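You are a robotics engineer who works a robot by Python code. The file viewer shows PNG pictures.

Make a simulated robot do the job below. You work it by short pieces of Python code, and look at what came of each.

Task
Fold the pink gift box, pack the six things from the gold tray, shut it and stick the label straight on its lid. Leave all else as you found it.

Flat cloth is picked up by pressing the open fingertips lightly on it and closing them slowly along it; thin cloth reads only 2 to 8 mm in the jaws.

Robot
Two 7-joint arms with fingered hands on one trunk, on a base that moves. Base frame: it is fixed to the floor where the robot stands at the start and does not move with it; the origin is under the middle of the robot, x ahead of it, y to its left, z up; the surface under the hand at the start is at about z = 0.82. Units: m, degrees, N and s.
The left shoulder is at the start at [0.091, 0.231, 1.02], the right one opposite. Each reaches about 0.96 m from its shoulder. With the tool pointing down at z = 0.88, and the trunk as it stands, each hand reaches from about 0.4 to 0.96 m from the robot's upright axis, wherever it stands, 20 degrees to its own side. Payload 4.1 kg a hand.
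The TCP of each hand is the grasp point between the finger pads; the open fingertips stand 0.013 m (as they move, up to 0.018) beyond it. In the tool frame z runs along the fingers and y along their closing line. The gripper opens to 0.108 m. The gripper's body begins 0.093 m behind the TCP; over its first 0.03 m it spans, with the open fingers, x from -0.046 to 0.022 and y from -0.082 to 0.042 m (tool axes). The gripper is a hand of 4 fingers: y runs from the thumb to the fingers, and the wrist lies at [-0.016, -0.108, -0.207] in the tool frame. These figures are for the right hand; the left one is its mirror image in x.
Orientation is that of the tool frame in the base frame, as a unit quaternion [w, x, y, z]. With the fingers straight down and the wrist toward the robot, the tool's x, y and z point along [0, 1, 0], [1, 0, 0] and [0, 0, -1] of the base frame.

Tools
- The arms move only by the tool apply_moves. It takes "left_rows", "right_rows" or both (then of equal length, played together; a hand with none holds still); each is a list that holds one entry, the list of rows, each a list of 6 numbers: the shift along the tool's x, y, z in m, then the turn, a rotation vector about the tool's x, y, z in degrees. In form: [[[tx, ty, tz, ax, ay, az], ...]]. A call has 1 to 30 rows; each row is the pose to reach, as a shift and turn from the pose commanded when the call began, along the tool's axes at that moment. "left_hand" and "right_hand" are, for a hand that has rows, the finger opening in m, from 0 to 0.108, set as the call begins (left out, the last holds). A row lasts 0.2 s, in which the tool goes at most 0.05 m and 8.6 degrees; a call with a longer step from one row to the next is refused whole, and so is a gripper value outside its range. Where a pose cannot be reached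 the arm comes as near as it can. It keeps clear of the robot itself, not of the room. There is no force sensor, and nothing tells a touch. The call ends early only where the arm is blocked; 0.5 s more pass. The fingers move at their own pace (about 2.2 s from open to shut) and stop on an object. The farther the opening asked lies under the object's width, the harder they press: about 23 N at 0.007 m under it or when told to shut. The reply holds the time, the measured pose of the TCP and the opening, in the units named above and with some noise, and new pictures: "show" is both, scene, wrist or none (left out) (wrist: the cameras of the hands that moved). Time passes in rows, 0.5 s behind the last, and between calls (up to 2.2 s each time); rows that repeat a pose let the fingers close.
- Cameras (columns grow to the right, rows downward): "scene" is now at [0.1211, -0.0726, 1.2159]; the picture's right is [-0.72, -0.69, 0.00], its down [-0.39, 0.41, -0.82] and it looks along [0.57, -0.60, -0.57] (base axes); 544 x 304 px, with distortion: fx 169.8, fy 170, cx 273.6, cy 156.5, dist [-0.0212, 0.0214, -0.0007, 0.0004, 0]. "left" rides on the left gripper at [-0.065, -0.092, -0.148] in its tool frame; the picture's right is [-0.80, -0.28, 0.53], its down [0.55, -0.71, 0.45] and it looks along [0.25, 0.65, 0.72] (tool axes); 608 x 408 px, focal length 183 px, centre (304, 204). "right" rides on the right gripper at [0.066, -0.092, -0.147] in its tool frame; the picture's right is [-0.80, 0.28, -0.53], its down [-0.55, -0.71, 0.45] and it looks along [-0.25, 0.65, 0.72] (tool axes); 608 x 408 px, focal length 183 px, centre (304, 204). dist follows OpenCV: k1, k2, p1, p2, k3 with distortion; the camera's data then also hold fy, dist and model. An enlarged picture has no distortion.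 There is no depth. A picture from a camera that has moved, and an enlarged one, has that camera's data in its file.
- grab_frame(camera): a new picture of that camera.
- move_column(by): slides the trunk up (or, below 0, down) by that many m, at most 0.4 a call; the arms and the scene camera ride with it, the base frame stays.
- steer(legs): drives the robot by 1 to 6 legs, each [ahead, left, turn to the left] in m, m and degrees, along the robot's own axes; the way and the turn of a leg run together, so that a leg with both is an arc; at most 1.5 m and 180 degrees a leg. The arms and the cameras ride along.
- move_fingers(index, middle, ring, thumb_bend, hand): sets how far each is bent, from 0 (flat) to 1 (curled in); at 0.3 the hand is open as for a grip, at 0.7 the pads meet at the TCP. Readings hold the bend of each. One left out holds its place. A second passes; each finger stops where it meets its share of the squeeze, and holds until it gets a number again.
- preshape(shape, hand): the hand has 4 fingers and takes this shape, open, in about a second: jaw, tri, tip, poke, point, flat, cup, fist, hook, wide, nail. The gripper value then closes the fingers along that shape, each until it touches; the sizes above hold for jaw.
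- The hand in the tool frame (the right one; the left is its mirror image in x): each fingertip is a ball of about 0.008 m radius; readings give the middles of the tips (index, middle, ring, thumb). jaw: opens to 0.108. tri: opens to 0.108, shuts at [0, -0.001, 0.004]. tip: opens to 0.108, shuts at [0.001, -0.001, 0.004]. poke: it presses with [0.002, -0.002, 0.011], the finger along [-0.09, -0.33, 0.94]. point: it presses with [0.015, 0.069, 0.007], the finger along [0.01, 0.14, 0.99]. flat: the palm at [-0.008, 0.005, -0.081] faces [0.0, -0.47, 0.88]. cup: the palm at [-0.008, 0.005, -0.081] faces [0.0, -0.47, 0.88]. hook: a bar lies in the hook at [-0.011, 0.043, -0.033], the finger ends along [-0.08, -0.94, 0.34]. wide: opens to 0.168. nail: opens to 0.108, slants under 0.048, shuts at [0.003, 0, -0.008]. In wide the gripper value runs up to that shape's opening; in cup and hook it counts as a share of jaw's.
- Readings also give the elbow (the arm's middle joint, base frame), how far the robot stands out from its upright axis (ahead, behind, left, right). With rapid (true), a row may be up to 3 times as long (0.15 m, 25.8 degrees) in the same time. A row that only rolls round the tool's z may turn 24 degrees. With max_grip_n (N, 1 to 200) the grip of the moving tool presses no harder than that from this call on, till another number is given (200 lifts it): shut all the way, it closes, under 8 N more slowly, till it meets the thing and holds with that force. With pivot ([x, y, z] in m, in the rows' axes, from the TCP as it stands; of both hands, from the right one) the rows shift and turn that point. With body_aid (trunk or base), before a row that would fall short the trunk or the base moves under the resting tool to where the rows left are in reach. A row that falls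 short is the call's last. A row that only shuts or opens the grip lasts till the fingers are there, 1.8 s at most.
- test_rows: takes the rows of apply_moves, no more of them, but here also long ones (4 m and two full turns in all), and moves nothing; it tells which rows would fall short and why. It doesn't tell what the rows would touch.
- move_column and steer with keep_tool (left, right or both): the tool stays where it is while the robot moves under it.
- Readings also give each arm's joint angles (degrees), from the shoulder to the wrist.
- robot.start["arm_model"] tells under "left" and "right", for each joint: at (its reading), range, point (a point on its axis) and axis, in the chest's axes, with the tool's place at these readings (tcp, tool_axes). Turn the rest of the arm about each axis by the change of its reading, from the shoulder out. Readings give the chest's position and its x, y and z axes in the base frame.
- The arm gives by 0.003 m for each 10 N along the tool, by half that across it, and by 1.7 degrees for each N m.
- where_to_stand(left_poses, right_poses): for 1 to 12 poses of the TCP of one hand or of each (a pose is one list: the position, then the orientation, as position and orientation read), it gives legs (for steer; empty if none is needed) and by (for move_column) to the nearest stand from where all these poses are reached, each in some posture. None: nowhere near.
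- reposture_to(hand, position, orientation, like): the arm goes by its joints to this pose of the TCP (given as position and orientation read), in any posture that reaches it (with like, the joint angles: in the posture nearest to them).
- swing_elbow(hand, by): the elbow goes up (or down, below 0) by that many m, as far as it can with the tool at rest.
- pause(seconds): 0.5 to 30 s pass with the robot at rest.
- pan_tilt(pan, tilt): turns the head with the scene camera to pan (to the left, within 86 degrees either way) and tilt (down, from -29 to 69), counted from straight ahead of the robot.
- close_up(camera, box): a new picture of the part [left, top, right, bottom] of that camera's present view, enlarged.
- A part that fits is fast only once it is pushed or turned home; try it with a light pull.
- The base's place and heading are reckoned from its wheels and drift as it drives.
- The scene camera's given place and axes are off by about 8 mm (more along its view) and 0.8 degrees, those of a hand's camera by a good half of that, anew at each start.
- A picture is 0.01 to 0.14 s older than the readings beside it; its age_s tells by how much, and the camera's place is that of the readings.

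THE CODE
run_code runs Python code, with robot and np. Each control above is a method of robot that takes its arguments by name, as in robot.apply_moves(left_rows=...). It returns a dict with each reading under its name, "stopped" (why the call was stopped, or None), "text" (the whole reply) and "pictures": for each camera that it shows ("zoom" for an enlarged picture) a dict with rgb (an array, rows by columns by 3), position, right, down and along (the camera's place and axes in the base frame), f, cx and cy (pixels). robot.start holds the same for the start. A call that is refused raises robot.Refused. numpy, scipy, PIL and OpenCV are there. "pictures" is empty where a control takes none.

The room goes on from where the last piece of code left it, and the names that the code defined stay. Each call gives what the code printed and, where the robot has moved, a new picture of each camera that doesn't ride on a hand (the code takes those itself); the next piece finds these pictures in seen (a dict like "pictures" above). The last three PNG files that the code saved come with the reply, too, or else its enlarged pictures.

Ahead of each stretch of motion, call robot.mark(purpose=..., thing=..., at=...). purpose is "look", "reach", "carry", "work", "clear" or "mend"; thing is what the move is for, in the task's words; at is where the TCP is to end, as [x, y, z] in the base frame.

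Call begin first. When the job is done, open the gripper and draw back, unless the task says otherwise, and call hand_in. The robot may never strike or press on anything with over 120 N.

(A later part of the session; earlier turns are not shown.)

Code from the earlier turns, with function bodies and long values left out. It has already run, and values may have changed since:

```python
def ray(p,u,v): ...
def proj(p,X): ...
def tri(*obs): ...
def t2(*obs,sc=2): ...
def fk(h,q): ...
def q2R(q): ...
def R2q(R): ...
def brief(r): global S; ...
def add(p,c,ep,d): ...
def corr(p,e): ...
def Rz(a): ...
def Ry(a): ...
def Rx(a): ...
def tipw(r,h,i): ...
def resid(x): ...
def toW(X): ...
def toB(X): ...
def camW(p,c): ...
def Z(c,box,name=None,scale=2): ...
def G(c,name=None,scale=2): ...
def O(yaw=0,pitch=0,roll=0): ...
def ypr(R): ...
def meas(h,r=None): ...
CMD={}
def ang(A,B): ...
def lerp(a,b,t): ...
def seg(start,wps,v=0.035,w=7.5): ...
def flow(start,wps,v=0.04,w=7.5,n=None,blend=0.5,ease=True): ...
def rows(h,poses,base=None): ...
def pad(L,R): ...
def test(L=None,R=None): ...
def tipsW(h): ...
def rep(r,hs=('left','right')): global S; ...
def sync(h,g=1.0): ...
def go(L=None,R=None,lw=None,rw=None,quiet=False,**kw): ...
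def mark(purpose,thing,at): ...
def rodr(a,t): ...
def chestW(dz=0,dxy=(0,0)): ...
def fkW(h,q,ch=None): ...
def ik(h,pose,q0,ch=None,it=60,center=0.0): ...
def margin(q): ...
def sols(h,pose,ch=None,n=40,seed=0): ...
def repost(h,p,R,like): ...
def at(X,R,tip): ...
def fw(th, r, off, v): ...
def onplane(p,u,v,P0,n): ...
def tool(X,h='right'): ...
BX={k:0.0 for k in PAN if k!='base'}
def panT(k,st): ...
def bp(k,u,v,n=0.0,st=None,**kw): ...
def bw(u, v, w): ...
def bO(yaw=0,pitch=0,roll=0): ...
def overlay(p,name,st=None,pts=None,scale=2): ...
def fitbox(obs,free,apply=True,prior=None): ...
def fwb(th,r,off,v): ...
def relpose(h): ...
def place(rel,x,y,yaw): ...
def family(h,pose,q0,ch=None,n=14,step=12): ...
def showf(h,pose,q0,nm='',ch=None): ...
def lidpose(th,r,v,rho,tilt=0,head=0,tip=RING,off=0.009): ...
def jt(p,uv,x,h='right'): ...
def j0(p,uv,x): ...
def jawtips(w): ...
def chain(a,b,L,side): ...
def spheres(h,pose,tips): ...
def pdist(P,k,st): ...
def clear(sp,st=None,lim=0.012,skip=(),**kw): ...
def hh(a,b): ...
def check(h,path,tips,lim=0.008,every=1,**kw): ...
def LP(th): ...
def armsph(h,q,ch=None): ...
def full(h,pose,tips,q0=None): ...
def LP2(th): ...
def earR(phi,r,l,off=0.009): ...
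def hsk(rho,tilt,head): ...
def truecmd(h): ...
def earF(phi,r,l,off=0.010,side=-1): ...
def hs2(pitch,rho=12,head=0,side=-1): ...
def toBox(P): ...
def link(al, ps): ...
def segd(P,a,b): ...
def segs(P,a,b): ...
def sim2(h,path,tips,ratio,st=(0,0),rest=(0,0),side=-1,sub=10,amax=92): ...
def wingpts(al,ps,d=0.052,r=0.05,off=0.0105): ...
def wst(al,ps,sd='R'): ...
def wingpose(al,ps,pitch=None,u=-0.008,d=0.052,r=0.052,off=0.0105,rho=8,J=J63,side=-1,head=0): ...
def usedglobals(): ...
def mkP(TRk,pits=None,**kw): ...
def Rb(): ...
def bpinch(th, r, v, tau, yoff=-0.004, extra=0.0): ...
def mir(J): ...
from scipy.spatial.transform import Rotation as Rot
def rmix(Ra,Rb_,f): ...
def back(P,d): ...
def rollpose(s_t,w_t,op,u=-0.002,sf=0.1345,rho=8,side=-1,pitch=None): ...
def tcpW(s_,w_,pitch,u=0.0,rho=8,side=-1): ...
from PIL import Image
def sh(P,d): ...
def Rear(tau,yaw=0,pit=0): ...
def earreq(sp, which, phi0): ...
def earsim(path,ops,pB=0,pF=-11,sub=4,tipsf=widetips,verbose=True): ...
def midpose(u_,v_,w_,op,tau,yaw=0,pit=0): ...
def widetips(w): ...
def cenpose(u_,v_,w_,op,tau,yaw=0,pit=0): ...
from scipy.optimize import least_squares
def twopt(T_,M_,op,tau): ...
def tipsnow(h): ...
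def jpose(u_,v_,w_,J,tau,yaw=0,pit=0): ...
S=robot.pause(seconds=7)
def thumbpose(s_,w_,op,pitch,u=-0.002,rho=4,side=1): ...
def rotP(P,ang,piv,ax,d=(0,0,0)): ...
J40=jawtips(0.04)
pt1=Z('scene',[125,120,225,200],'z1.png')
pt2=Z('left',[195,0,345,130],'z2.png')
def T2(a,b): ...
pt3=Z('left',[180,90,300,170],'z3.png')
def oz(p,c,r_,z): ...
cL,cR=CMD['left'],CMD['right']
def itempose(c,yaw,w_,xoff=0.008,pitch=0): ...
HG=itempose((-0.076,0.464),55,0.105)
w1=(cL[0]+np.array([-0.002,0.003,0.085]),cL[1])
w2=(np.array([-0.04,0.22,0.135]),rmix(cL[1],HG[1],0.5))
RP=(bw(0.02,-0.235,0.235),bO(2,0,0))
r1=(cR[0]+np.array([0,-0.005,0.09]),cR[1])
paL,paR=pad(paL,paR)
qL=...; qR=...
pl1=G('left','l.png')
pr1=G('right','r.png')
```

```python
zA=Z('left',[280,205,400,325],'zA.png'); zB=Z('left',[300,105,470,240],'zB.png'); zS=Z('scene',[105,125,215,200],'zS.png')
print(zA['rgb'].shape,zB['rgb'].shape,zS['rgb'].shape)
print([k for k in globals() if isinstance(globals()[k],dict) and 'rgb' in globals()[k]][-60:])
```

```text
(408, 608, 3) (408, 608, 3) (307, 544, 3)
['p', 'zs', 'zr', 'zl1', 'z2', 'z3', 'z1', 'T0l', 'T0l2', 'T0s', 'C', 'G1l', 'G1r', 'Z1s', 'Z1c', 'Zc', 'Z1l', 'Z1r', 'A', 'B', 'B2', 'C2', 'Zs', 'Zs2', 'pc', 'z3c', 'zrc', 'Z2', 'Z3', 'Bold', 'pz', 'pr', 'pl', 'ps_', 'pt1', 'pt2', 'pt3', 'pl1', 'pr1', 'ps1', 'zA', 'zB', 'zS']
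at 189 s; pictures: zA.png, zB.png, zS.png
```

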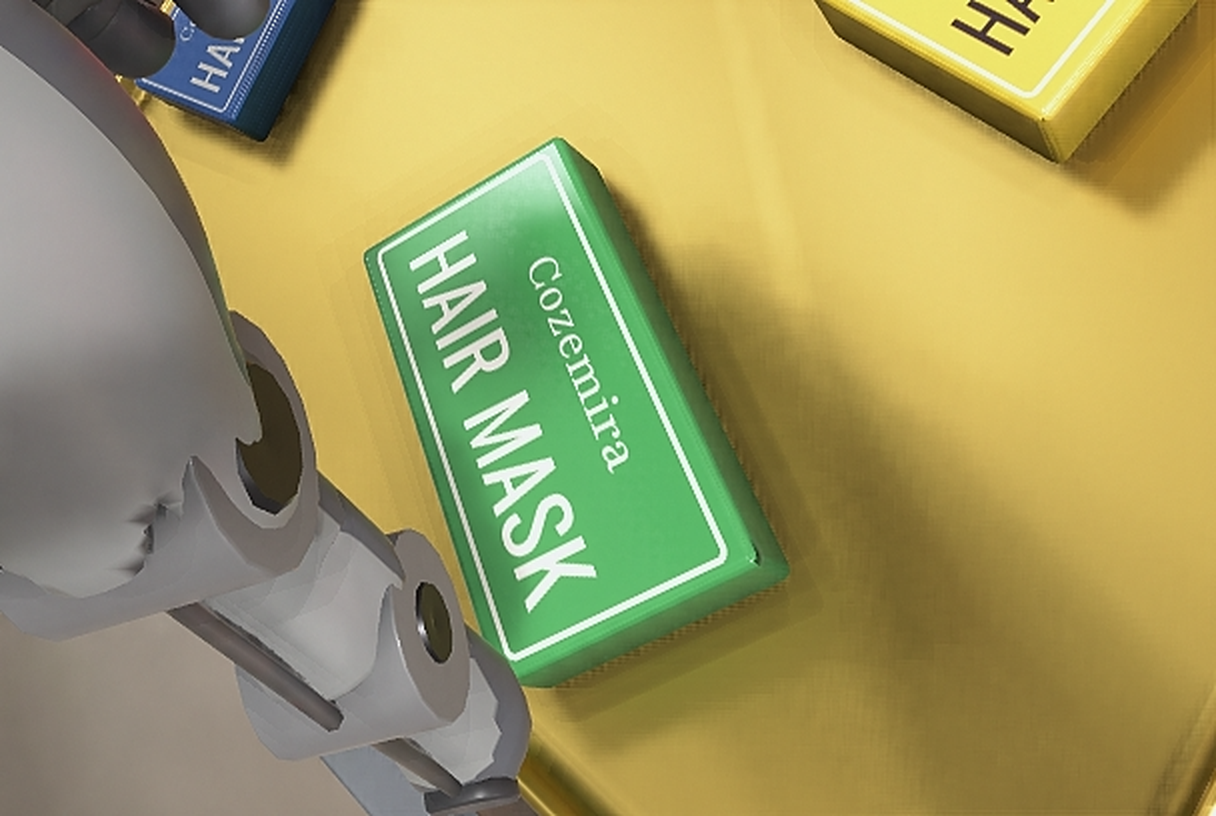

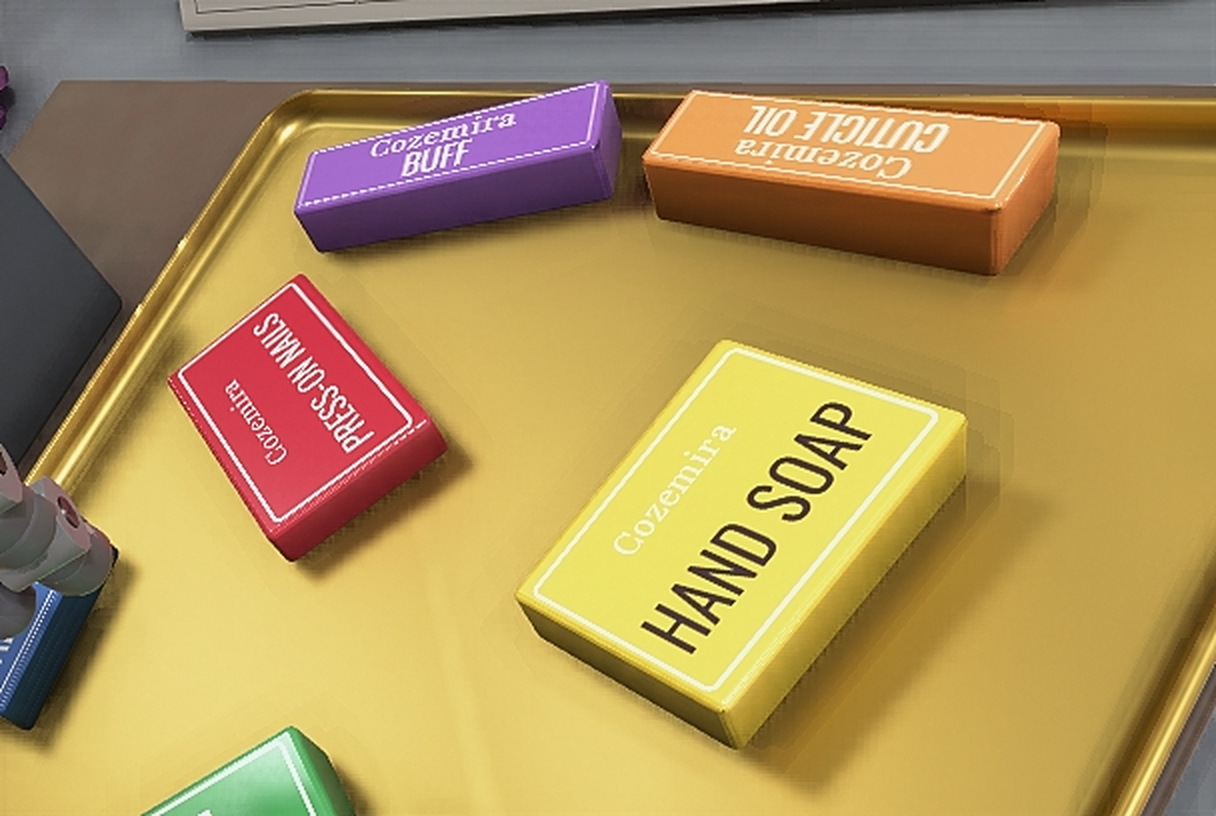

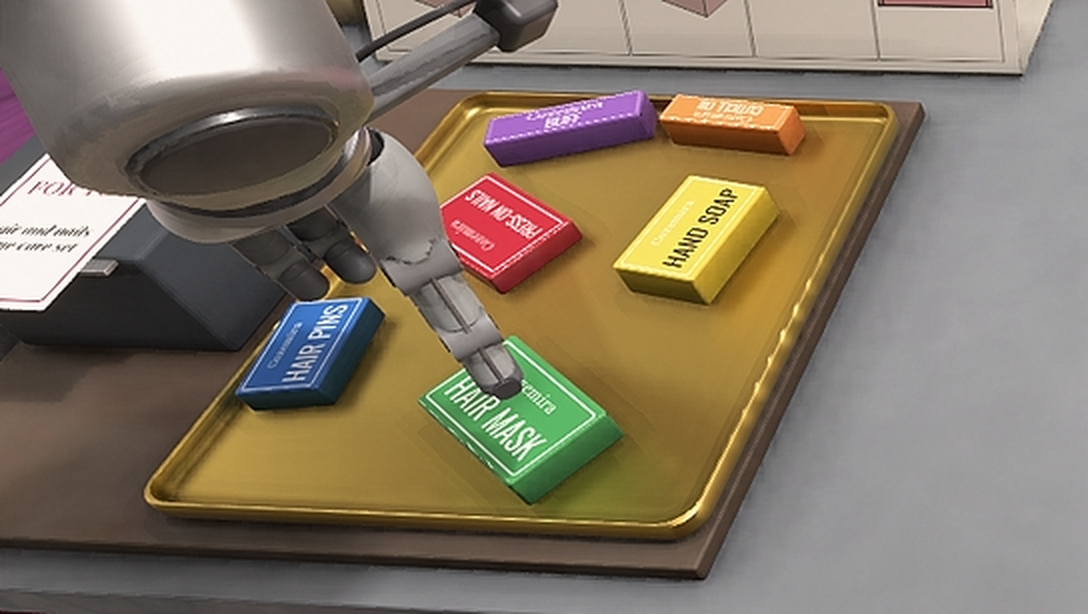

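```python
def sv(p,name,scale=2):
    im=Image.fromarray(p['rgb']); im.resize((im.width*scale,im.height*scale),Image.LANCZOS).save(name)
for n,p_ in (('pt1',pt1),('pt2',pt2),('pt3',pt3)): sv(p_,n+'.png'); print(n,np.round(p_['position'],3),p_['f'])
print(zA['position'],zS['position'])
```

```text
pt1 [-0.468 -0.012  0.575] 649.3
pt2 [ 0.057 -0.021  0.178] 574.7
pt3 [ 0.057 -0.021  0.178] 927.8
[-0.0667  0.3479  0.2511] [-0.4685 -0.0114  0.5755]
at 189 s; pictures: pt1.png, pt2.png, pt3.png
```

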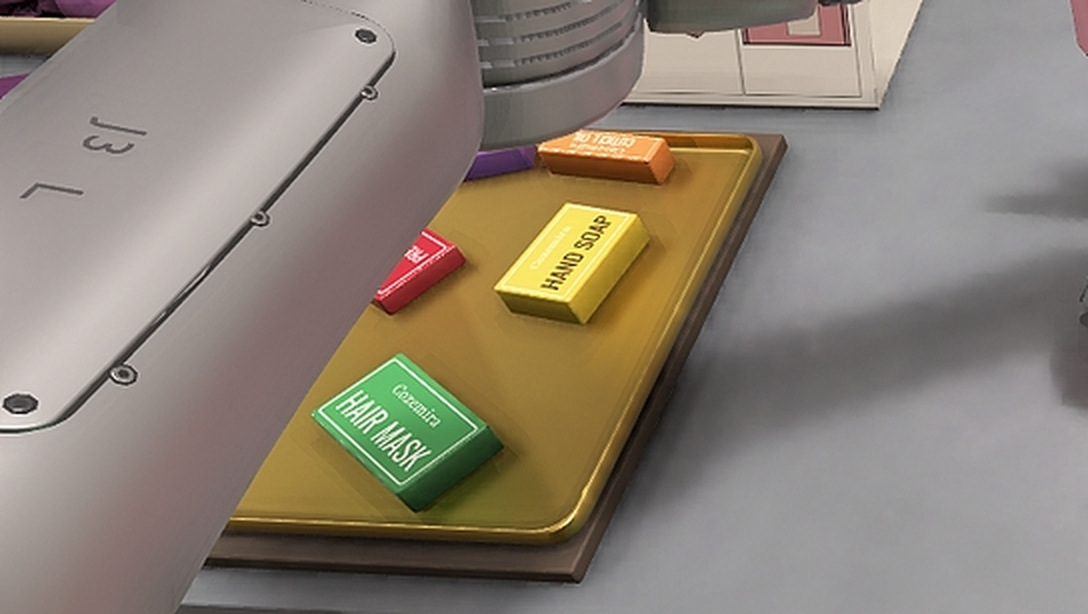

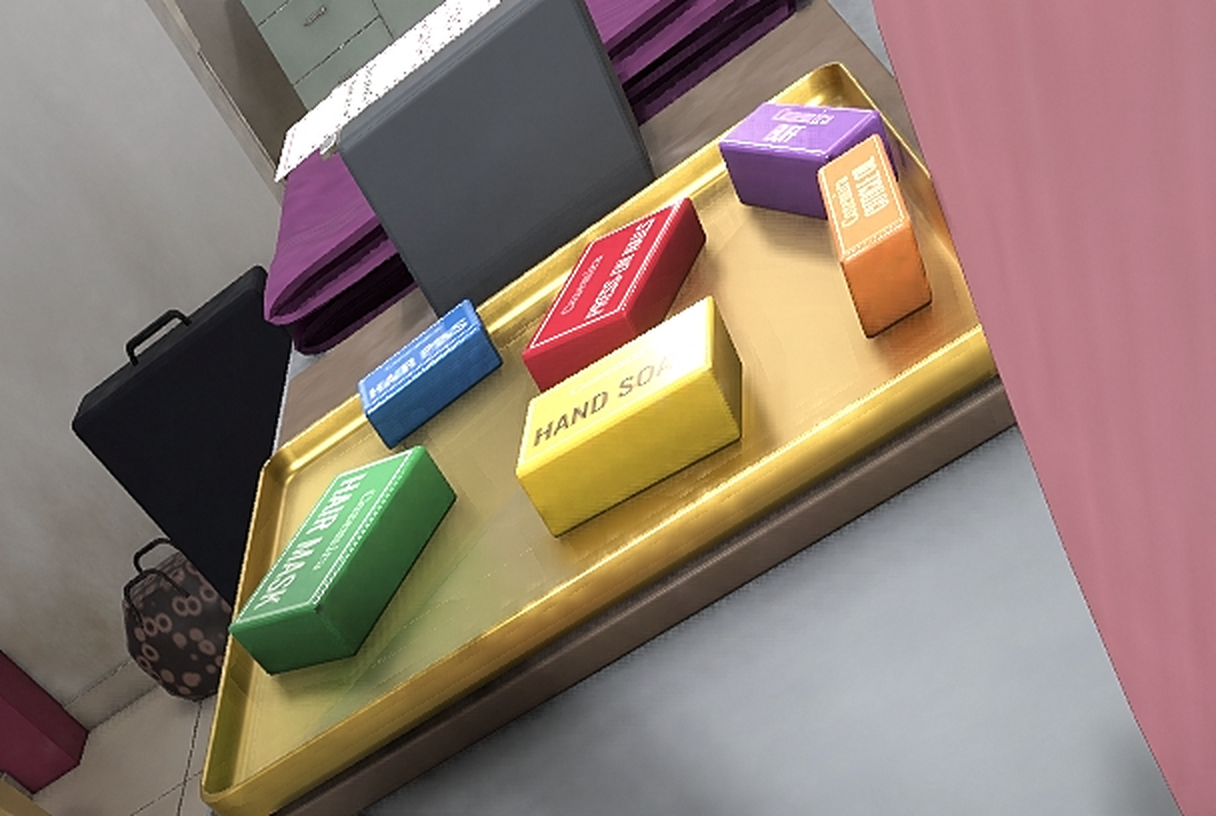

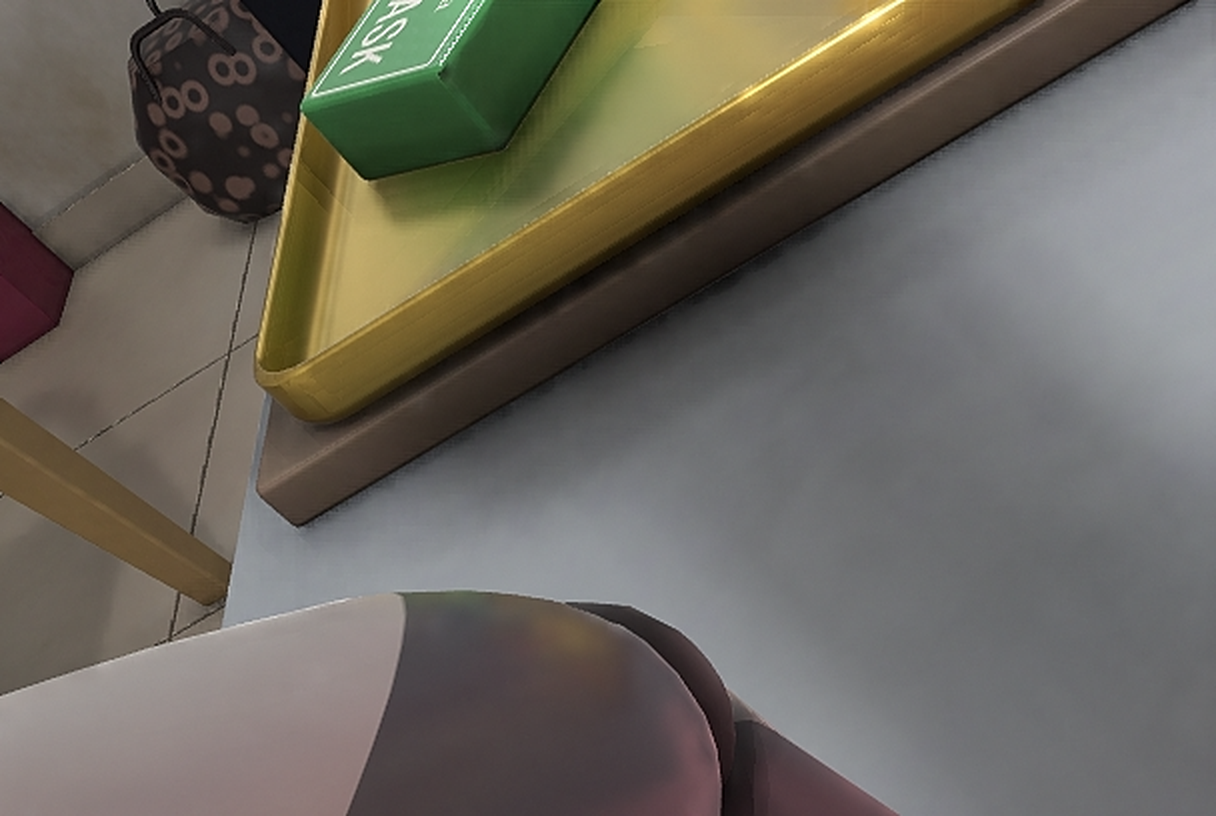

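```python
IO={'green':[(zA,1,-1,1,557,137),(zA,1,1,1,365,255),(zA,-1,-1,1,755,560),(zA,-1,1,1,518,678),(zA,-1,-1,0,790,575),(zA,1,-1,0,598,170),
 (pt2,1,-1,1,420,446),(pt2,1,-1,0,457,496),(pt2,-1,-1,1,317,606),(pt2,-1,-1,0,355,655),(pt2,-1,1,1,229,629),(pt2,-1,1,0,269,674),
 (zS,1,-1,1,517,335),(zS,1,1,1,418,400),(zS,-1,1,1,513,482),(zS,-1,-1,1,607,415),(zS,-1,-1,0,622,435),(zS,-1,1,0,530,503)],
'yellow':[(zB,1,1,1,724,339),(zB,1,-1,1,966,414),(zB,-1,1,1,515,597),(zB,-1,-1,1,727,712),(zB,-1,-1,0,738,748),(zB,-1,1,0,533,634),(zB,1,-1,0,966,474),
 (pt2,-1,-1,1,516,472),(pt2,-1,-1,0,557,536),(pt2,1,-1,1,711,368),(pt2,1,-1,0,741,436),(pt2,1,1,1,712,296),(pt2,-1,1,1,529,398),
 (zS,1,1,1,690,177),(zS,1,-1,1,763,186),(zS,-1,1,1,613,267),(zS,-1,-1,1,693,282),(zS,-1,-1,0,709,304),(zS,-1,1,0,630,289),(zS,1,-1,0,779,210)],
'red':[(zB,1,-1,1,302,273),(zB,1,1,1,167,381),(zB,-1,1,1,276,544),(zB,-1,-1,1,427,423),(zB,-1,-1,0,448,450),(zB,-1,1,0,293,561),
 (pt2,1,-1,1,690,198),(pt2,1,-1,0,706,238),(pt2,-1,1,1,523,357),(pt2,-1,-1,1,628,312),
 (zS,1,-1,1,490,173),(zS,-1,-1,1,570,220),(zS,-1,1,1,492,277),(zS,-1,1,0,503,292),(zS,-1,-1,0,582,237)],
'blue':[(zS,1,-1,1,370,299),(zS,1,-1,0,384,316),(zS,-1,-1,1,320,389),(zS,-1,-1,0,334,405),(zS,-1,1,1,236,393),(zS,-1,1,0,251,410),
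 (pt2,-1,-1,1,364,410),(pt2,-1,-1,0,389,446),(pt2,1,-1,1,478,325),(pt2,1,-1,0,501,362),(pt2,1,1,1,469,300),(pt2,-1,1,1,359,379),
 (zA,-1,-1,1,240,120),(zA,-1,-1,0,263,141),(zA,-1,1,1,137,82)],
'purple':[(zB,1,1,1,294,212),(zB,1,-1,1,310,149),(zB,-1,-1,1,606,80),(zB,-1,1,1,598,146),(zB,-1,1,0,612,197),(zB,1,1,0,320,252),
 (zS,1,1,1,484,141),(zS,1,-1,1,490,117),(zS,-1,-1,1,642,90),(zS,-1,1,1,641,114),(zS,-1,1,0,655,138),(zS,1,1,0,499,166),
 (pt2,1,1,1,720,144),(pt2,1,1,0,742,202),(pt2,1,-1,1,764,102),(pt2,-1,-1,1,880,111)],
'orange':[(zB,1,1,1,643,154),(zB,1,-1,1,692,90),(zB,-1,-1,1,1060,123),(zB,-1,1,1,997,208),(zB,-1,1,0,996,275),(zB,1,1,0,659,218),
 (pt2,1,1,1,819,171),(pt2,1,-1,1,879,134),(pt2,-1,-1,1,910,226),(pt2,-1,1,1,841,259),(pt2,-1,1,0,869,338),(pt2,-1,-1,0,931,302),
 (zS,1,1,1,660,118),(zS,1,-1,1,676,94),(zS,-1,-1,1,795,106),(zS,-1,1,1,779,130),(zS,-1,1,0,790,155),(zS,1,1,0,675,141)]}
IT0={'green':[-.076,.464,55,.081,.046,.02],'yellow':[.041,.421,-11,.069,.048,.02],'red':[.05,.535,58,.075,.047,.015],'blue':[-.04,.59,5,.06,.039,.018],'purple':[.13,.53,107,.085,.026,.02],'orange':[.133,.43,80,.077,.022,.02]}
def icorner(q,fl,su,sv_,t):
    a=np.radians(q[2]); e=np.array([np.cos(a),np.sin(a),0]); f=np.array([-np.sin(a),np.cos(a),0])
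    return np.array([q[0],q[1],fl+t*q[5]])+e*su*q[3]/2+f*sv_*q[4]/2
def fititems(wS=1.0,wrot=(3,3,1)):
    names=list(IO)
    def un(x): return {n:x[6*i:6*i+6] for i,n in enumerate(names)},x[36],x[37:].reshape(3,3)
    def f(x):
        Q,fl,rv=un(x); out=[]
        for n in names:
            for p_,su,sv_,t,a,b in IO[n]:
                k=0 if (p_ is zA or p_ is zB) else 1 if p_ is pt2 else 2
                o,d=ray(p_,a/2-.25,b/2-.25); d=Rot.from_rotvec(np.radians(rv[k])).apply(d)
                X=icorner(Q[n],fl,su,sv_,t)-o; out+=list((X-d*(X@d))*1000*(wS if k==2 else 1))
        return np.r_[out,(rv*np.array(wrot)[:,None]*5).ravel()]
    so=least_squares(f,np.r_[np.ravel([IT0[n] for n in names]),0.018,np.zeros(9)],x_scale='jac'); Q,fl,rv=un(so.x)
    print('floor',round(fl,4),'rms',np.sqrt(np.mean(so.fun**2)).round(2),'rv',np.round(rv,2).tolist())
    for n in names: print(n,np.round(Q[n],4))
    return Q,fl
IT,FL=fititems(); fititems(0.3,(30,30,1));
print(t2((pt3,299,526),(zS,706,579)),t2((pt3,256,490),(zS,700,573)))
print(oz(pt3,299,526,0.0005),oz(zS,706,579,0.0005),oz(pl1,793,806,0.0005))
```

```text
floor 0.0232 rms 0.56 rv [[0.01, 0.16, 0.04], [-0.06, -0.11, -0.23], [0.04, -0.16, -0.12]]
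green [-0.0771  0.4602 54.4847  0.0828  0.0474  0.0172]
yellow [  0.0387   0.417  -12.6167   0.0684   0.0467   0.0195]
red [ 0.049   0.5338 58.6839  0.0735  0.0476  0.0125]
blue [-0.0348  0.5885  4.6053  0.0568  0.0397  0.0136]
purple [  0.1287   0.5251 106.0349   0.0837   0.022    0.0187]
orange [ 0.1287  0.43   80.5623  0.0738  0.0201  0.0199]
floor 0.0248 rms 0.73 rv [[-0.0, 0.01, 0.0], [0.01, -0.0, -0.01], [0.01, -0.2, -0.11]]
green [-0.0772  0.4584 54.8652  0.0829  0.0464  0.0175]
yellow [  0.0377   0.4162 -12.8409   0.0678   0.0466   0.0194]
red [ 0.0478  0.5317 58.6877  0.0726  0.0471  0.0127]
blue [-0.036   0.5849  4.3594  0.0551  0.0386  0.0143]
purple [  0.127    0.5236 106.9884   0.0827   0.0215   0.0186]
orange [ 0.127   0.4293 80.4225  0.0733  0.0199  0.0197]
(array([-0.1544,  0.354 ,  0.0057]), [0.0005, 0.0005]) (array([-0.1554,  0.3531,  0.0154]), [0.002, 0.002])
[-0.161   0.3664  0.0005] [-0.152   0.3569  0.0005] [-0.1548  0.3544  0.0005]
at 189 s; pictures: none, as the robot has not moved
```

```python
zb=Z('scene',[230,75,350,190],'zb.png'); overlay(zb,'zbo.png'); overlay(pr1,'ro.png')
```

```text
at 189 s; pictures: zb.png, zbo.png, ro.png
```

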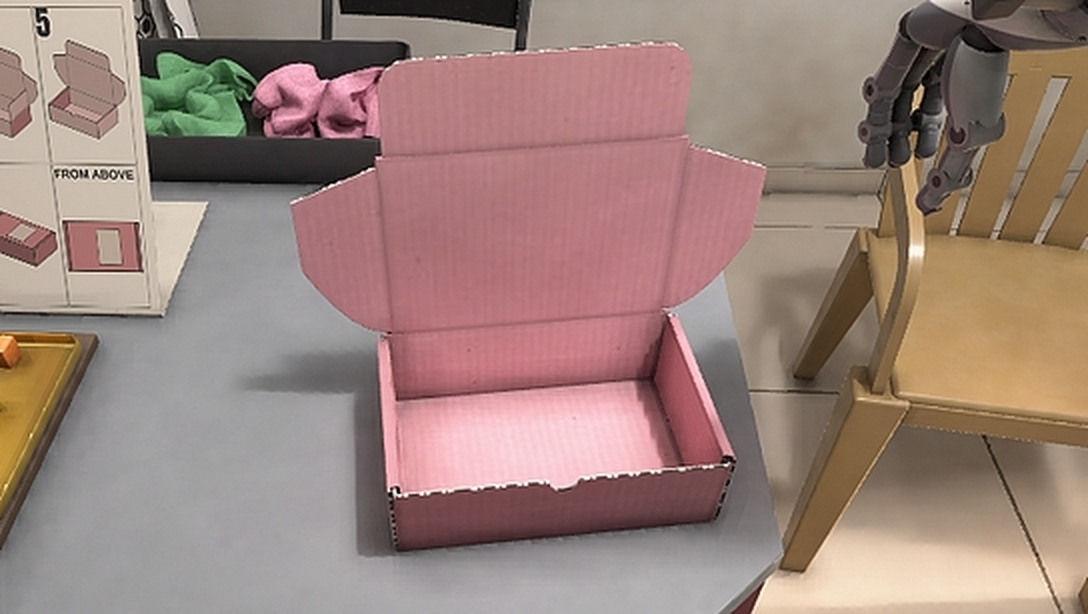

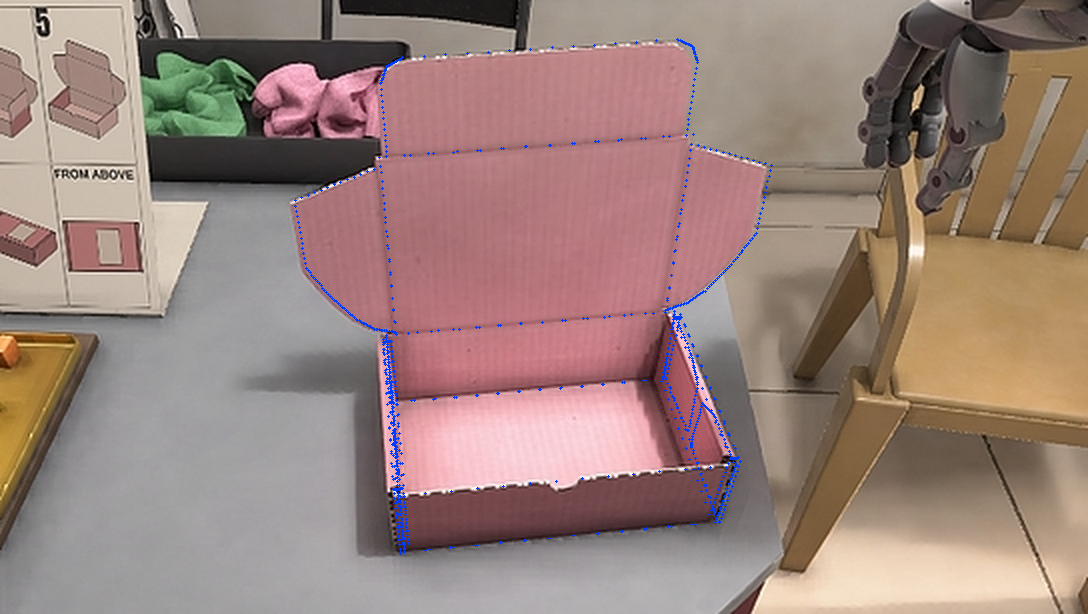

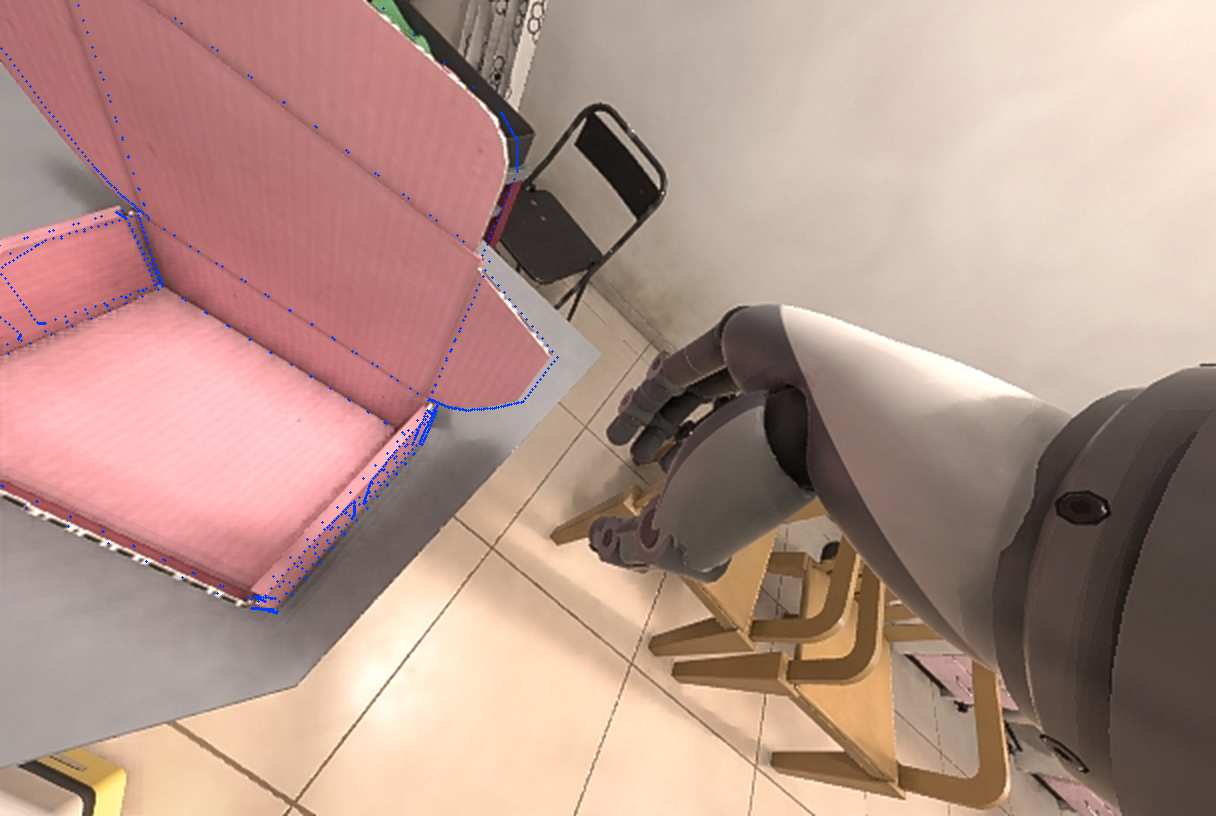

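```python
fitbox([(zb,'dL',0.2796,0.177,291,203),(zb,'dR',0.2796,-0.177,767,166),(zb,'lid',0.308,0.113,377,158),(zb,'lid',0.308,-0.113,688,135),
        (pr1,'dR',0.2796,-0.177,550,354),(pr1,'dR',0.222,-0.177,520,400),(pr1,'lid',0.308,-0.113,481,258),(pr1,'lid',0.153,-0.113,429,399),(pr1,'lid',0.153,0.113,138,214),(zb,'lid',0.153,0.113,390,333),(zb,'lid',0.153,-0.113,665,310)],['x','y','yaw','lid'])
IT={k:np.array(v) for k,v in IT.items()}
for k in IT: IT[k][1]-=0.001
g=IT['green']; PG=itempose(g,54.6,0.0375)
pa=flow(CMD['left'],[PG],v=0.03)
t=test(L=pa); print('short' in t['text'])
mark('reach','green hair mask box',PG[0]); go(L=pa)
pl2=G('left','l.png')
```

```text
{'x': np.float64(0.0156), 'y': np.float64(-0.0698), 'yaw': np.float64(6.2), 'lid': np.float64(1.0)} res mm [0.6 0.7 1.4 1.2 2.  0.7 1.2 2.9 2.4 2.2 3.1]
every row is in reach
left fingertips at the last pose, as now bent (base frame): [[0.599, -0.087, 0.852], [0.586, -0.072, 0.853], [0.574, -0.059, 0.857], [0.505, -0.158, 0.855]]
False
t 189.8 stopped None chest z 1.1937
  l [-0.07    0.455   0.0368] [54.7 -0.3  0.1] err mm [ 0.5  0.4 -0.7] deg 0.3 w 0.1043 wide [0.32, 0.32, 0.32, 0.31]
     tips [[-0.009, 0.0575, 0.0051], [0.0104, 0.0592, 0.0042], [0.0274, 0.0599, 0.0], [0.0066, -0.0589, 0.0023]] q [79.9, 83.2, -103.1, 109.1, -128.1, 67.6, -67.1] elb [-0.34  0.55  0.45]
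  r [ 0.062  -0.3033  0.2348] [ 8.2 -0.   0.2] err mm [ 1.8  0.6 -0.2] deg 0.3 w 0.0407 jaw [0.56, 0.55, 0.55, 0.55]
     tips [[0.0075, 0.0269, 0.0044], [-0.0087, 0.0269, 0.0039], [-0.0278, 0.0273, 0.0013], [-0.0021, -0.0281, 0.0028]] q [83.5, 77.3, -76.4, 95.4, -98.0, 56.0, -145.9] elb [-0.3  -0.55  0.47]
at 190 s; pictures: scene, l.png
```

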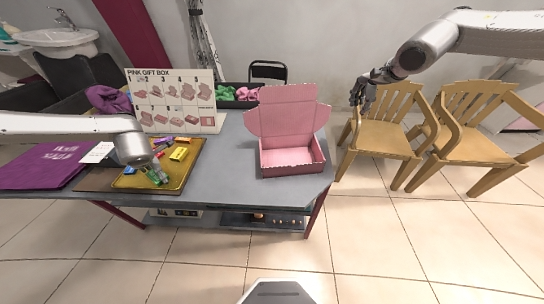

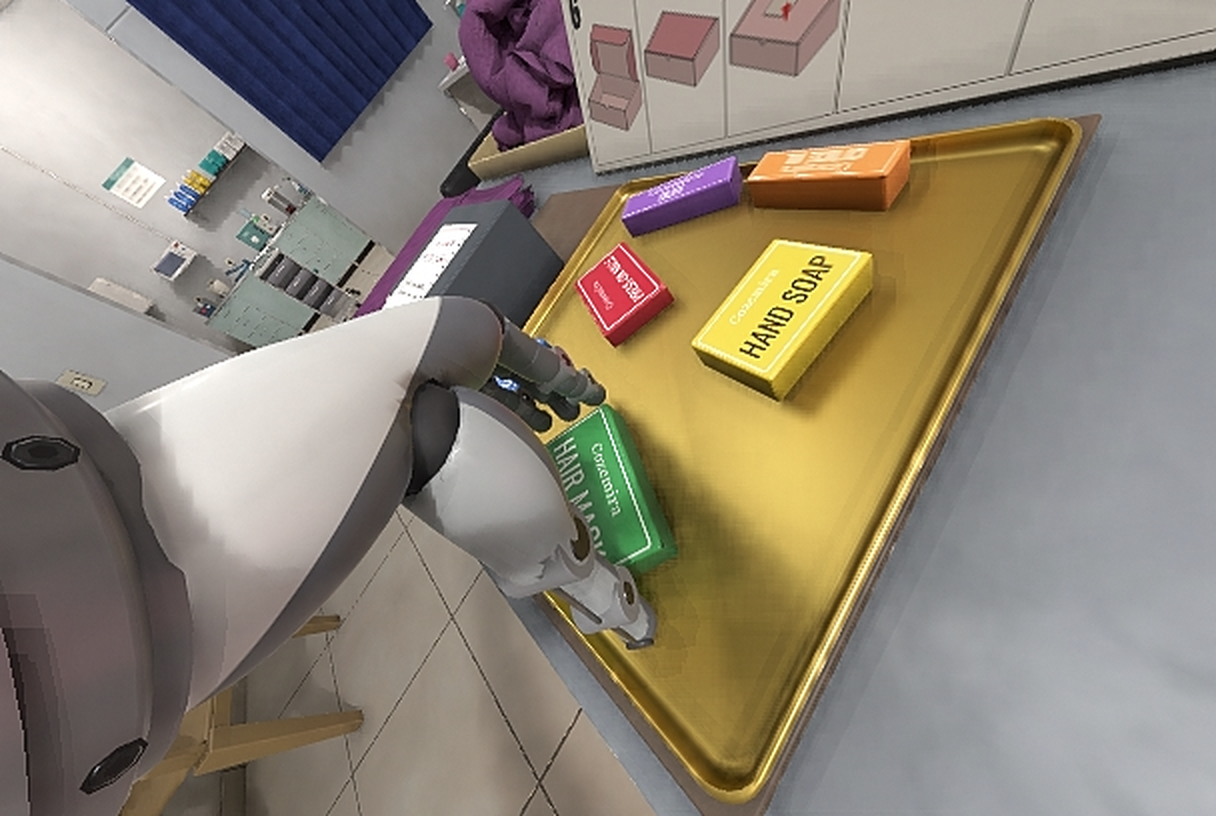

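```python
zC=Z('left',[250,185,380,335],'zC.png'); zD=Z('left',[280,60,470,205],'zD.png'); zS2=Z('scene',[120,145,190,195],'zS2.png')
```

```text
at 190 s; pictures: zC.png, zD.png, zS2.png
```

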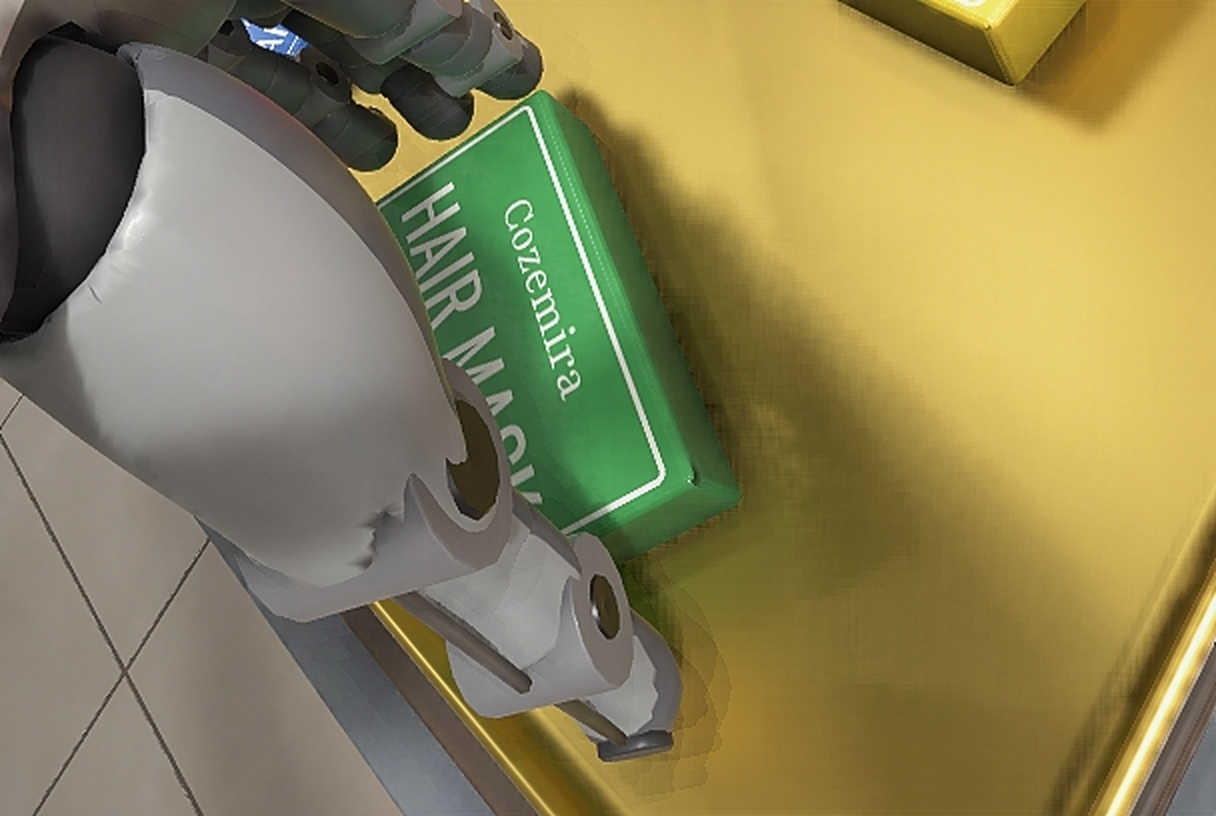

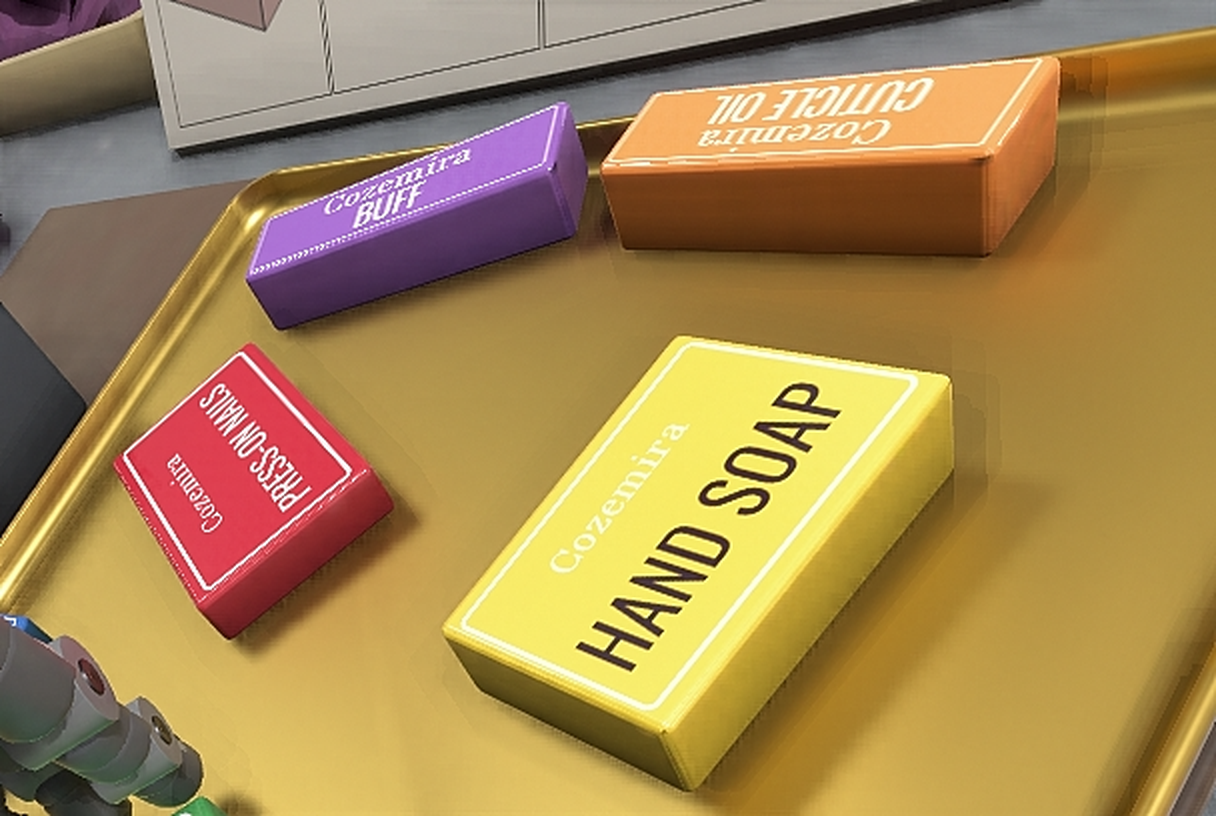

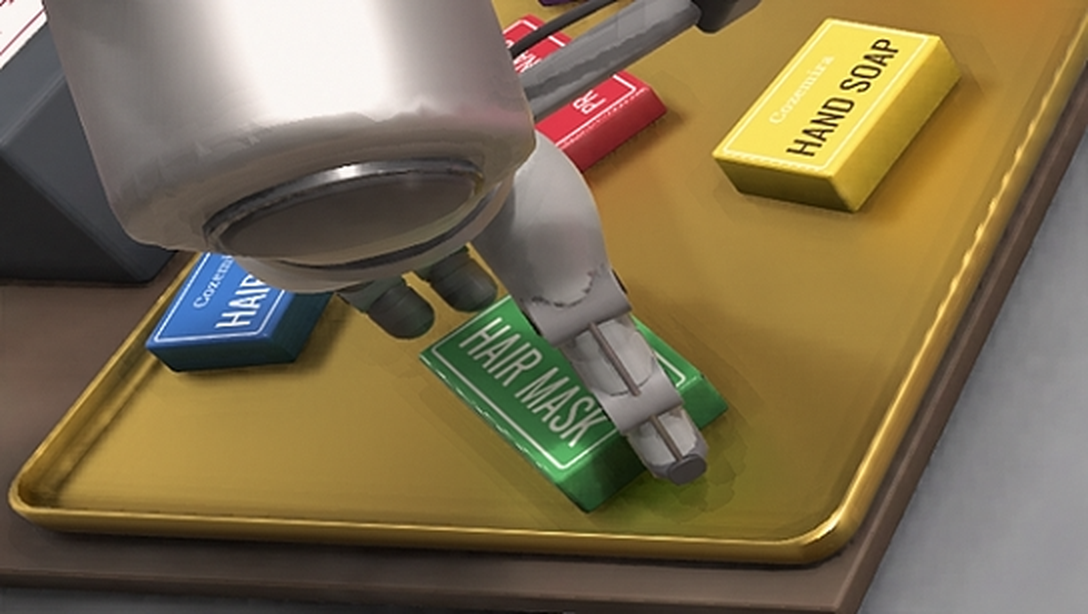

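```python
print('g top nr',t2((zA,755,560),(zC,694,481)),'bot',t2((zA,790,575),(zC,740,499)))
print('g top fr',t2((zA,557,137),(zC,541,90)))
print('y bot nr',t2((zB,738,748),(zD,693,793)),'top',t2((zB,727,712),(zD,663,730)))
print('y bot nl',t2((zB,533,634),(zD,478,689)),'top',t2((zB,515,597),(zD,443,635)))
print('y bot fr',t2((zB,966,474),(zD,953,470)),'top',t2((zB,966,414),(zD,951,376)))
print('r bot nl',t2((zB,293,561),(zD,229,640)),'top',t2((zB,276,544),(zD,197,607)))
print('r bot nr',t2((zB,448,450),(zD,395,507)))
print('o bot',t2((zB,996,275),(zD,987,255)),t2((zB,659,218),(zD,622,249)))
print('p bot',t2((zB,320,252),(zD,281,330)),t2((zB,612,197),(zD,577,235)))
print('with scene: g bot nr',t2((zC,740,499),(zS2,729,409)),' y bot',t2((zD,693,793),(zS2,856,212)))
print('with pt2: g bot nr',t2((zC,740,499),(pt2,355,655)),' y bot',t2((zD,693,793),(pt2,557,536)))
print(tipsW('left')); 
for p_ in (zC,zS2): print(np.round((proj(p_,tipsW('left'))+.25)*2))
```

```text
g top nr (array([-0.0814,  0.4165,  0.0304]), [0.0, 0.0]) bot (array([-0.0812,  0.4151,  0.0151]), [0.0001, 0.0001])
g top fr (array([-0.0313,  0.4852,  0.0339]), [0.0001, 0.0001])
y bot nr (array([0.0049, 0.4047, 0.0123]), [0.0002, 0.0002]) top (array([0.0021, 0.4024, 0.0399]), [0.0001, 0.0001])
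y bot nl (array([0.0152, 0.4529, 0.0126]), [0.0005, 0.0005]) top (array([0.014 , 0.4505, 0.035 ]), [0.0001, 0.0001])
y bot fr (array([0.0721, 0.3877, 0.0159]), [0.0001, 0.0001]) top (array([0.0716, 0.3877, 0.0376]), [0.0002, 0.0002])
r bot nl (array([0.0128, 0.5202, 0.0165]), [0.0002, 0.0002]) top (array([0.0083, 0.511 , 0.0386]), [0.0001, 0.0001])
r bot nr (array([0.054 , 0.493 , 0.0178]), [0.0003, 0.0003])
o bot (array([0.1177, 0.3968, 0.0186]), [0.0, 0.0]) (array([0.1291, 0.4705, 0.0185]), [0.0, 0.0])
p bot (array([0.1134, 0.5688, 0.0163]), [0.0004, 0.0004]) (array([0.1365, 0.4856, 0.0175]), [0.0003, 0.0003])
with scene: g bot nr (array([-0.0814,  0.4159,  0.0154]), [0.0009, 0.0009])  y bot (array([0.0022, 0.404 , 0.0168]), [0.0014, 0.0014])
with pt2: g bot nr (array([-0.0819,  0.4108,  0.0237]), [0.0016, 0.0016])  y bot (array([-0.0006,  0.4   ,  0.0239]), [0.0007, 0.0007])
[[-0.0294  0.4966  0.0314]
 [-0.0443  0.5093  0.0323]
 [-0.0577  0.5197  0.0365]
 [-0.1095  0.4107  0.0348]]
[[516.  75.]
 [444. 115.]
 [374. 145.]
 [623. 672.]]
[[537. 257.]
 [478. 290.]
 [419. 315.]
 [683. 448.]]
at 190 s; pictures: none, as the robot has not moved
```

```python
IO['green']+=[(zC,-1,-1,1,694,481),(zC,-1,-1,0,740,499),(zC,1,-1,1,541,90)]
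IO['yellow']+=[(zD,-1,-1,0,693,793),(zD,-1,-1,1,663,730),(zD,-1,1,0,478,689),(zD,-1,1,1,443,635),(zD,1,-1,0,953,470),(zD,1,-1,1,951,376),(zD,1,1,1,680,335)]
IO['red']+=[(zD,-1,1,0,229,640),(zD,-1,1,1,197,607),(zD,-1,-1,0,395,507),(zD,-1,-1,1,368,466),(zD,1,-1,1,249,343),(zD,1,1,1,114,463)]
IO['orange']+=[(zD,-1,1,0,987,255),(zD,1,1,0,622,249),(zD,-1,1,1,988,155),(zD,1,1,1,600,168),(zD,1,-1,1,653,94),(zD,-1,-1,1,1058,57)]
IO['purple']+=[(zD,1,1,0,281,330),(zD,-1,1,0,577,235),(zD,1,1,1,246,280),(zD,1,-1,1,263,219),(zD,-1,-1,1,566,101),(zD,-1,1,1,555,168)]
def fititems2(fl=0.016):
    names=list(IO)
    def un(x): return {n:x[6*i:6*i+6] for i,n in enumerate(names)},x[36:].reshape(4,3)
    def f(x):
        Q,rv=un(x); out=[]
        for n in names:
            for p_,su,sv_,t,a,b in IO[n]:
                k=0 if (p_ is zA or p_ is zB) else 3 if (p_ is zC or p_ is zD) else 1 if p_ is pt2 else 2
                o,d=ray(p_,a/2-.25,b/2-.25); d=Rot.from_rotvec(np.radians(rv[k])).apply(d)
                X=icorner(Q[n],fl,su,sv_,t)-o; out+=list((X-d*(X@d))*1000*(0.5 if k in(1,2) else 1))
        return np.r_[out,(rv*np.array([10,1,2,10])[:,None]).ravel()]
    so=least_squares(f,np.r_[np.ravel([IT0[n] for n in names]),np.zeros(12)],x_scale='jac'); Q,rv=un(so.x)
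    print('rms',np.sqrt(np.mean(so.fun**2)).round(2),'rv',np.round(rv,2).tolist())
    for n in names: print(n,np.round(Q[n],4))
    return Q
IT=fititems2(); FL=0.016
for w_ in (0.104,0.085,0.07,0.057,0.04,0.022): print(w_,np.round(mir(jawtips(w_)),4).tolist())
```

```text
rms 0.43 rv [[-0.05, 0.07, -0.02], [-0.62, -0.49, -0.6], [-0.11, -0.13, -0.06], [-0.07, 0.13, 0.03]]
green [-0.0757  0.463  54.7349  0.0849  0.0474  0.0187]
yellow [  0.0424   0.4188 -12.7668   0.0703   0.0476   0.0208]
red [ 0.0531  0.5391 58.5528  0.0754  0.0493  0.0134]
blue [-0.0317  0.5944  4.156   0.0589  0.0404  0.0131]
purple [  0.1352   0.5303 106.3402   0.0858   0.0226   0.0193]
orange [ 0.1343  0.4325 80.4867  0.0753  0.0202  0.0217]
0.104 [[-0.0088, 0.0595, 0.004], [0.0098, 0.0595, 0.004], [0.028, 0.0595, 0.0], [0.0067, -0.0595, 0.003]]
0.085 [[-0.0088, 0.05, 0.004], [0.0098, 0.05, 0.004], [0.028, 0.05, 0.0], [0.0053, -0.05, 0.003]]
0.07 [[-0.0088, 0.0425, 0.004], [0.0098, 0.0425, 0.004], [0.028, 0.0425, 0.0], [0.0042, -0.0425, 0.003]]
0.057 [[-0.0088, 0.036, 0.004], [0.0098, 0.036, 0.004], [0.028, 0.036, 0.0], [0.0032, -0.036, 0.003]]
0.04 [[-0.0088, 0.0275, 0.004], [0.0098, 0.0275, 0.004], [0.028, 0.0275, 0.0], [0.002, -0.0275, 0.003]]
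0.022 [[-0.0088, 0.0185, 0.004], [0.0098, 0.0185, 0.004], [0.028, 0.0185, 0.0], [0.0006, -0.0185, 0.003]]
at 190 s; pictures: none, as the robot has not moved
```

```python
def itemsph(PGp,q,P,fl=None):
    fl=FL if fl is None else fl
    out=[]
    for su in(-1,0,1):
        for sv_ in(-1,0,1):
            for t in (0,1):
                X=PGp[1].T@(icorner(q,fl,su,sv_,t)-PGp[0]); out.append(('item',P[0]+P[1]@X,0.0))
    return out
def chk(path,PGp,q,w_,lim=0.012,h='left'):
    for i,P in enumerate(path):
        sp=spheres(h,P,mir(jawtips(w_)) if h=='left' else jawtips(w_))+(itemsph(PGp,q,P) if q is not None else [])
        c=clear(sp,lim=lim,skip=('eFL','eBL','eFR','eBR','sL','sR'))
        if c: print('  ',i,np.round(toBox(P[0]),3),c)
def placepose(u,v,w_,xoff=0.008,yaw=0,pitch=0):
    Rm=bO(yaw,pitch,0); X=bw(u,v,0); X[2]=w_; return (X-Rm@np.array([xoff,0,0]),Rm)
g=IT['green']; PG=itempose(g,g[2],FL+0.0155)
PP=placepose(-0.003,-0.056,0.0185)
def bwz(u,v,z): X=bw(u,v,0); X[2]=z; return X
def carrypath(PGp,PPp,up=0.05,hgt=0.122,uu=-0.022,v=0.042):
    b=toBox(PPp[0])
    return flow(PGp,[sh(PGp,(0,0,up)),(bwz(uu-0.01,0.20,hgt),rmix(PGp[1],PPp[1],0.8)),(bwz(0.5*(uu+b[0]),b[1]+0.012,hgt-0.002),PPp[1]),sh(PPp,(0,0,0.03)),PPp],v=v)
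pc_=carrypath(PG,PP); print(len(pc_)); chk(pc_,PG,g,0.085)
t=test(L=pc_); print(t['text'][:200])
```

```text
19
   18 [-0.003 -0.064  0.018] base~item(in)1 table~item 3
every row is in reach
left fingertips at the last pose, as now bent (base frame): [[0.603, -0.729, 0.833], [0.605, -0.71, 0.834], [0.607, -0.692, 0.838], [0.487, -0.706, 0.836]]
every row is in reach
left fingertips at the last pose, as now bent (base frame): [[0.603, -0.729, 0.833], [0.605, -0.71, 0.834], [0.607, -0.692, 0.838], [0.487, -0.706, 0.836]]
at 190 s; pictures: scene
```

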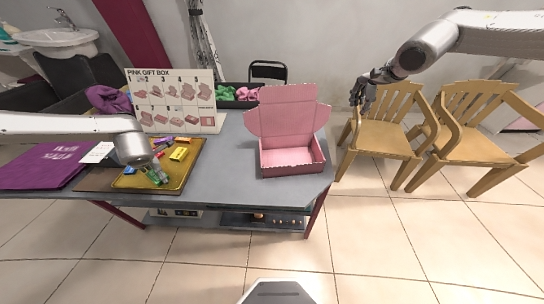

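```python
mark('reach','green hair mask box',PG[0]); go(L=[PG,PG],lw=0.07,max_grip_n=14)
zC2=Z('left',[250,185,380,335],'zC.png')
```

```text
t 191.4 stopped None chest z 1.1937
  l [-0.0701  0.4597  0.0315] [54.7 -0.3  0. ] err mm [-0.9  1.4  0. ] deg 0.3 w 0.0805 wide [0.41, 0.4, 0.4, 0.4]
     tips [[-0.0086, 0.0475, 0.0046], [0.0092, 0.0476, 0.0033], [0.0286, 0.0473, 0.0001], [0.0051, -0.0484, 0.0032]] q [79.2, 83.0, -103.2, 108.2, -128.5, 66.7, -67.3] elb [-0.34  0.56  0.45]
  r [ 0.062  -0.3032  0.2348] [ 8.2 -0.   0.2] err mm [ 1.8  0.7 -0.2] deg 0.3 w 0.0407 jaw [0.56, 0.55, 0.55, 0.55]
     tips [[0.0075, 0.0269, 0.0044], [-0.0087, 0.0269, 0.0039], [-0.0278, 0.0273, 0.0013], [-0.0021, -0.0281, 0.0028]] q [83.5, 77.3, -76.4, 95.4, -98.0, 56.0, -145.9] elb [-0.3  -0.55  0.47]
at 191 s; pictures: scene, zC.png
```

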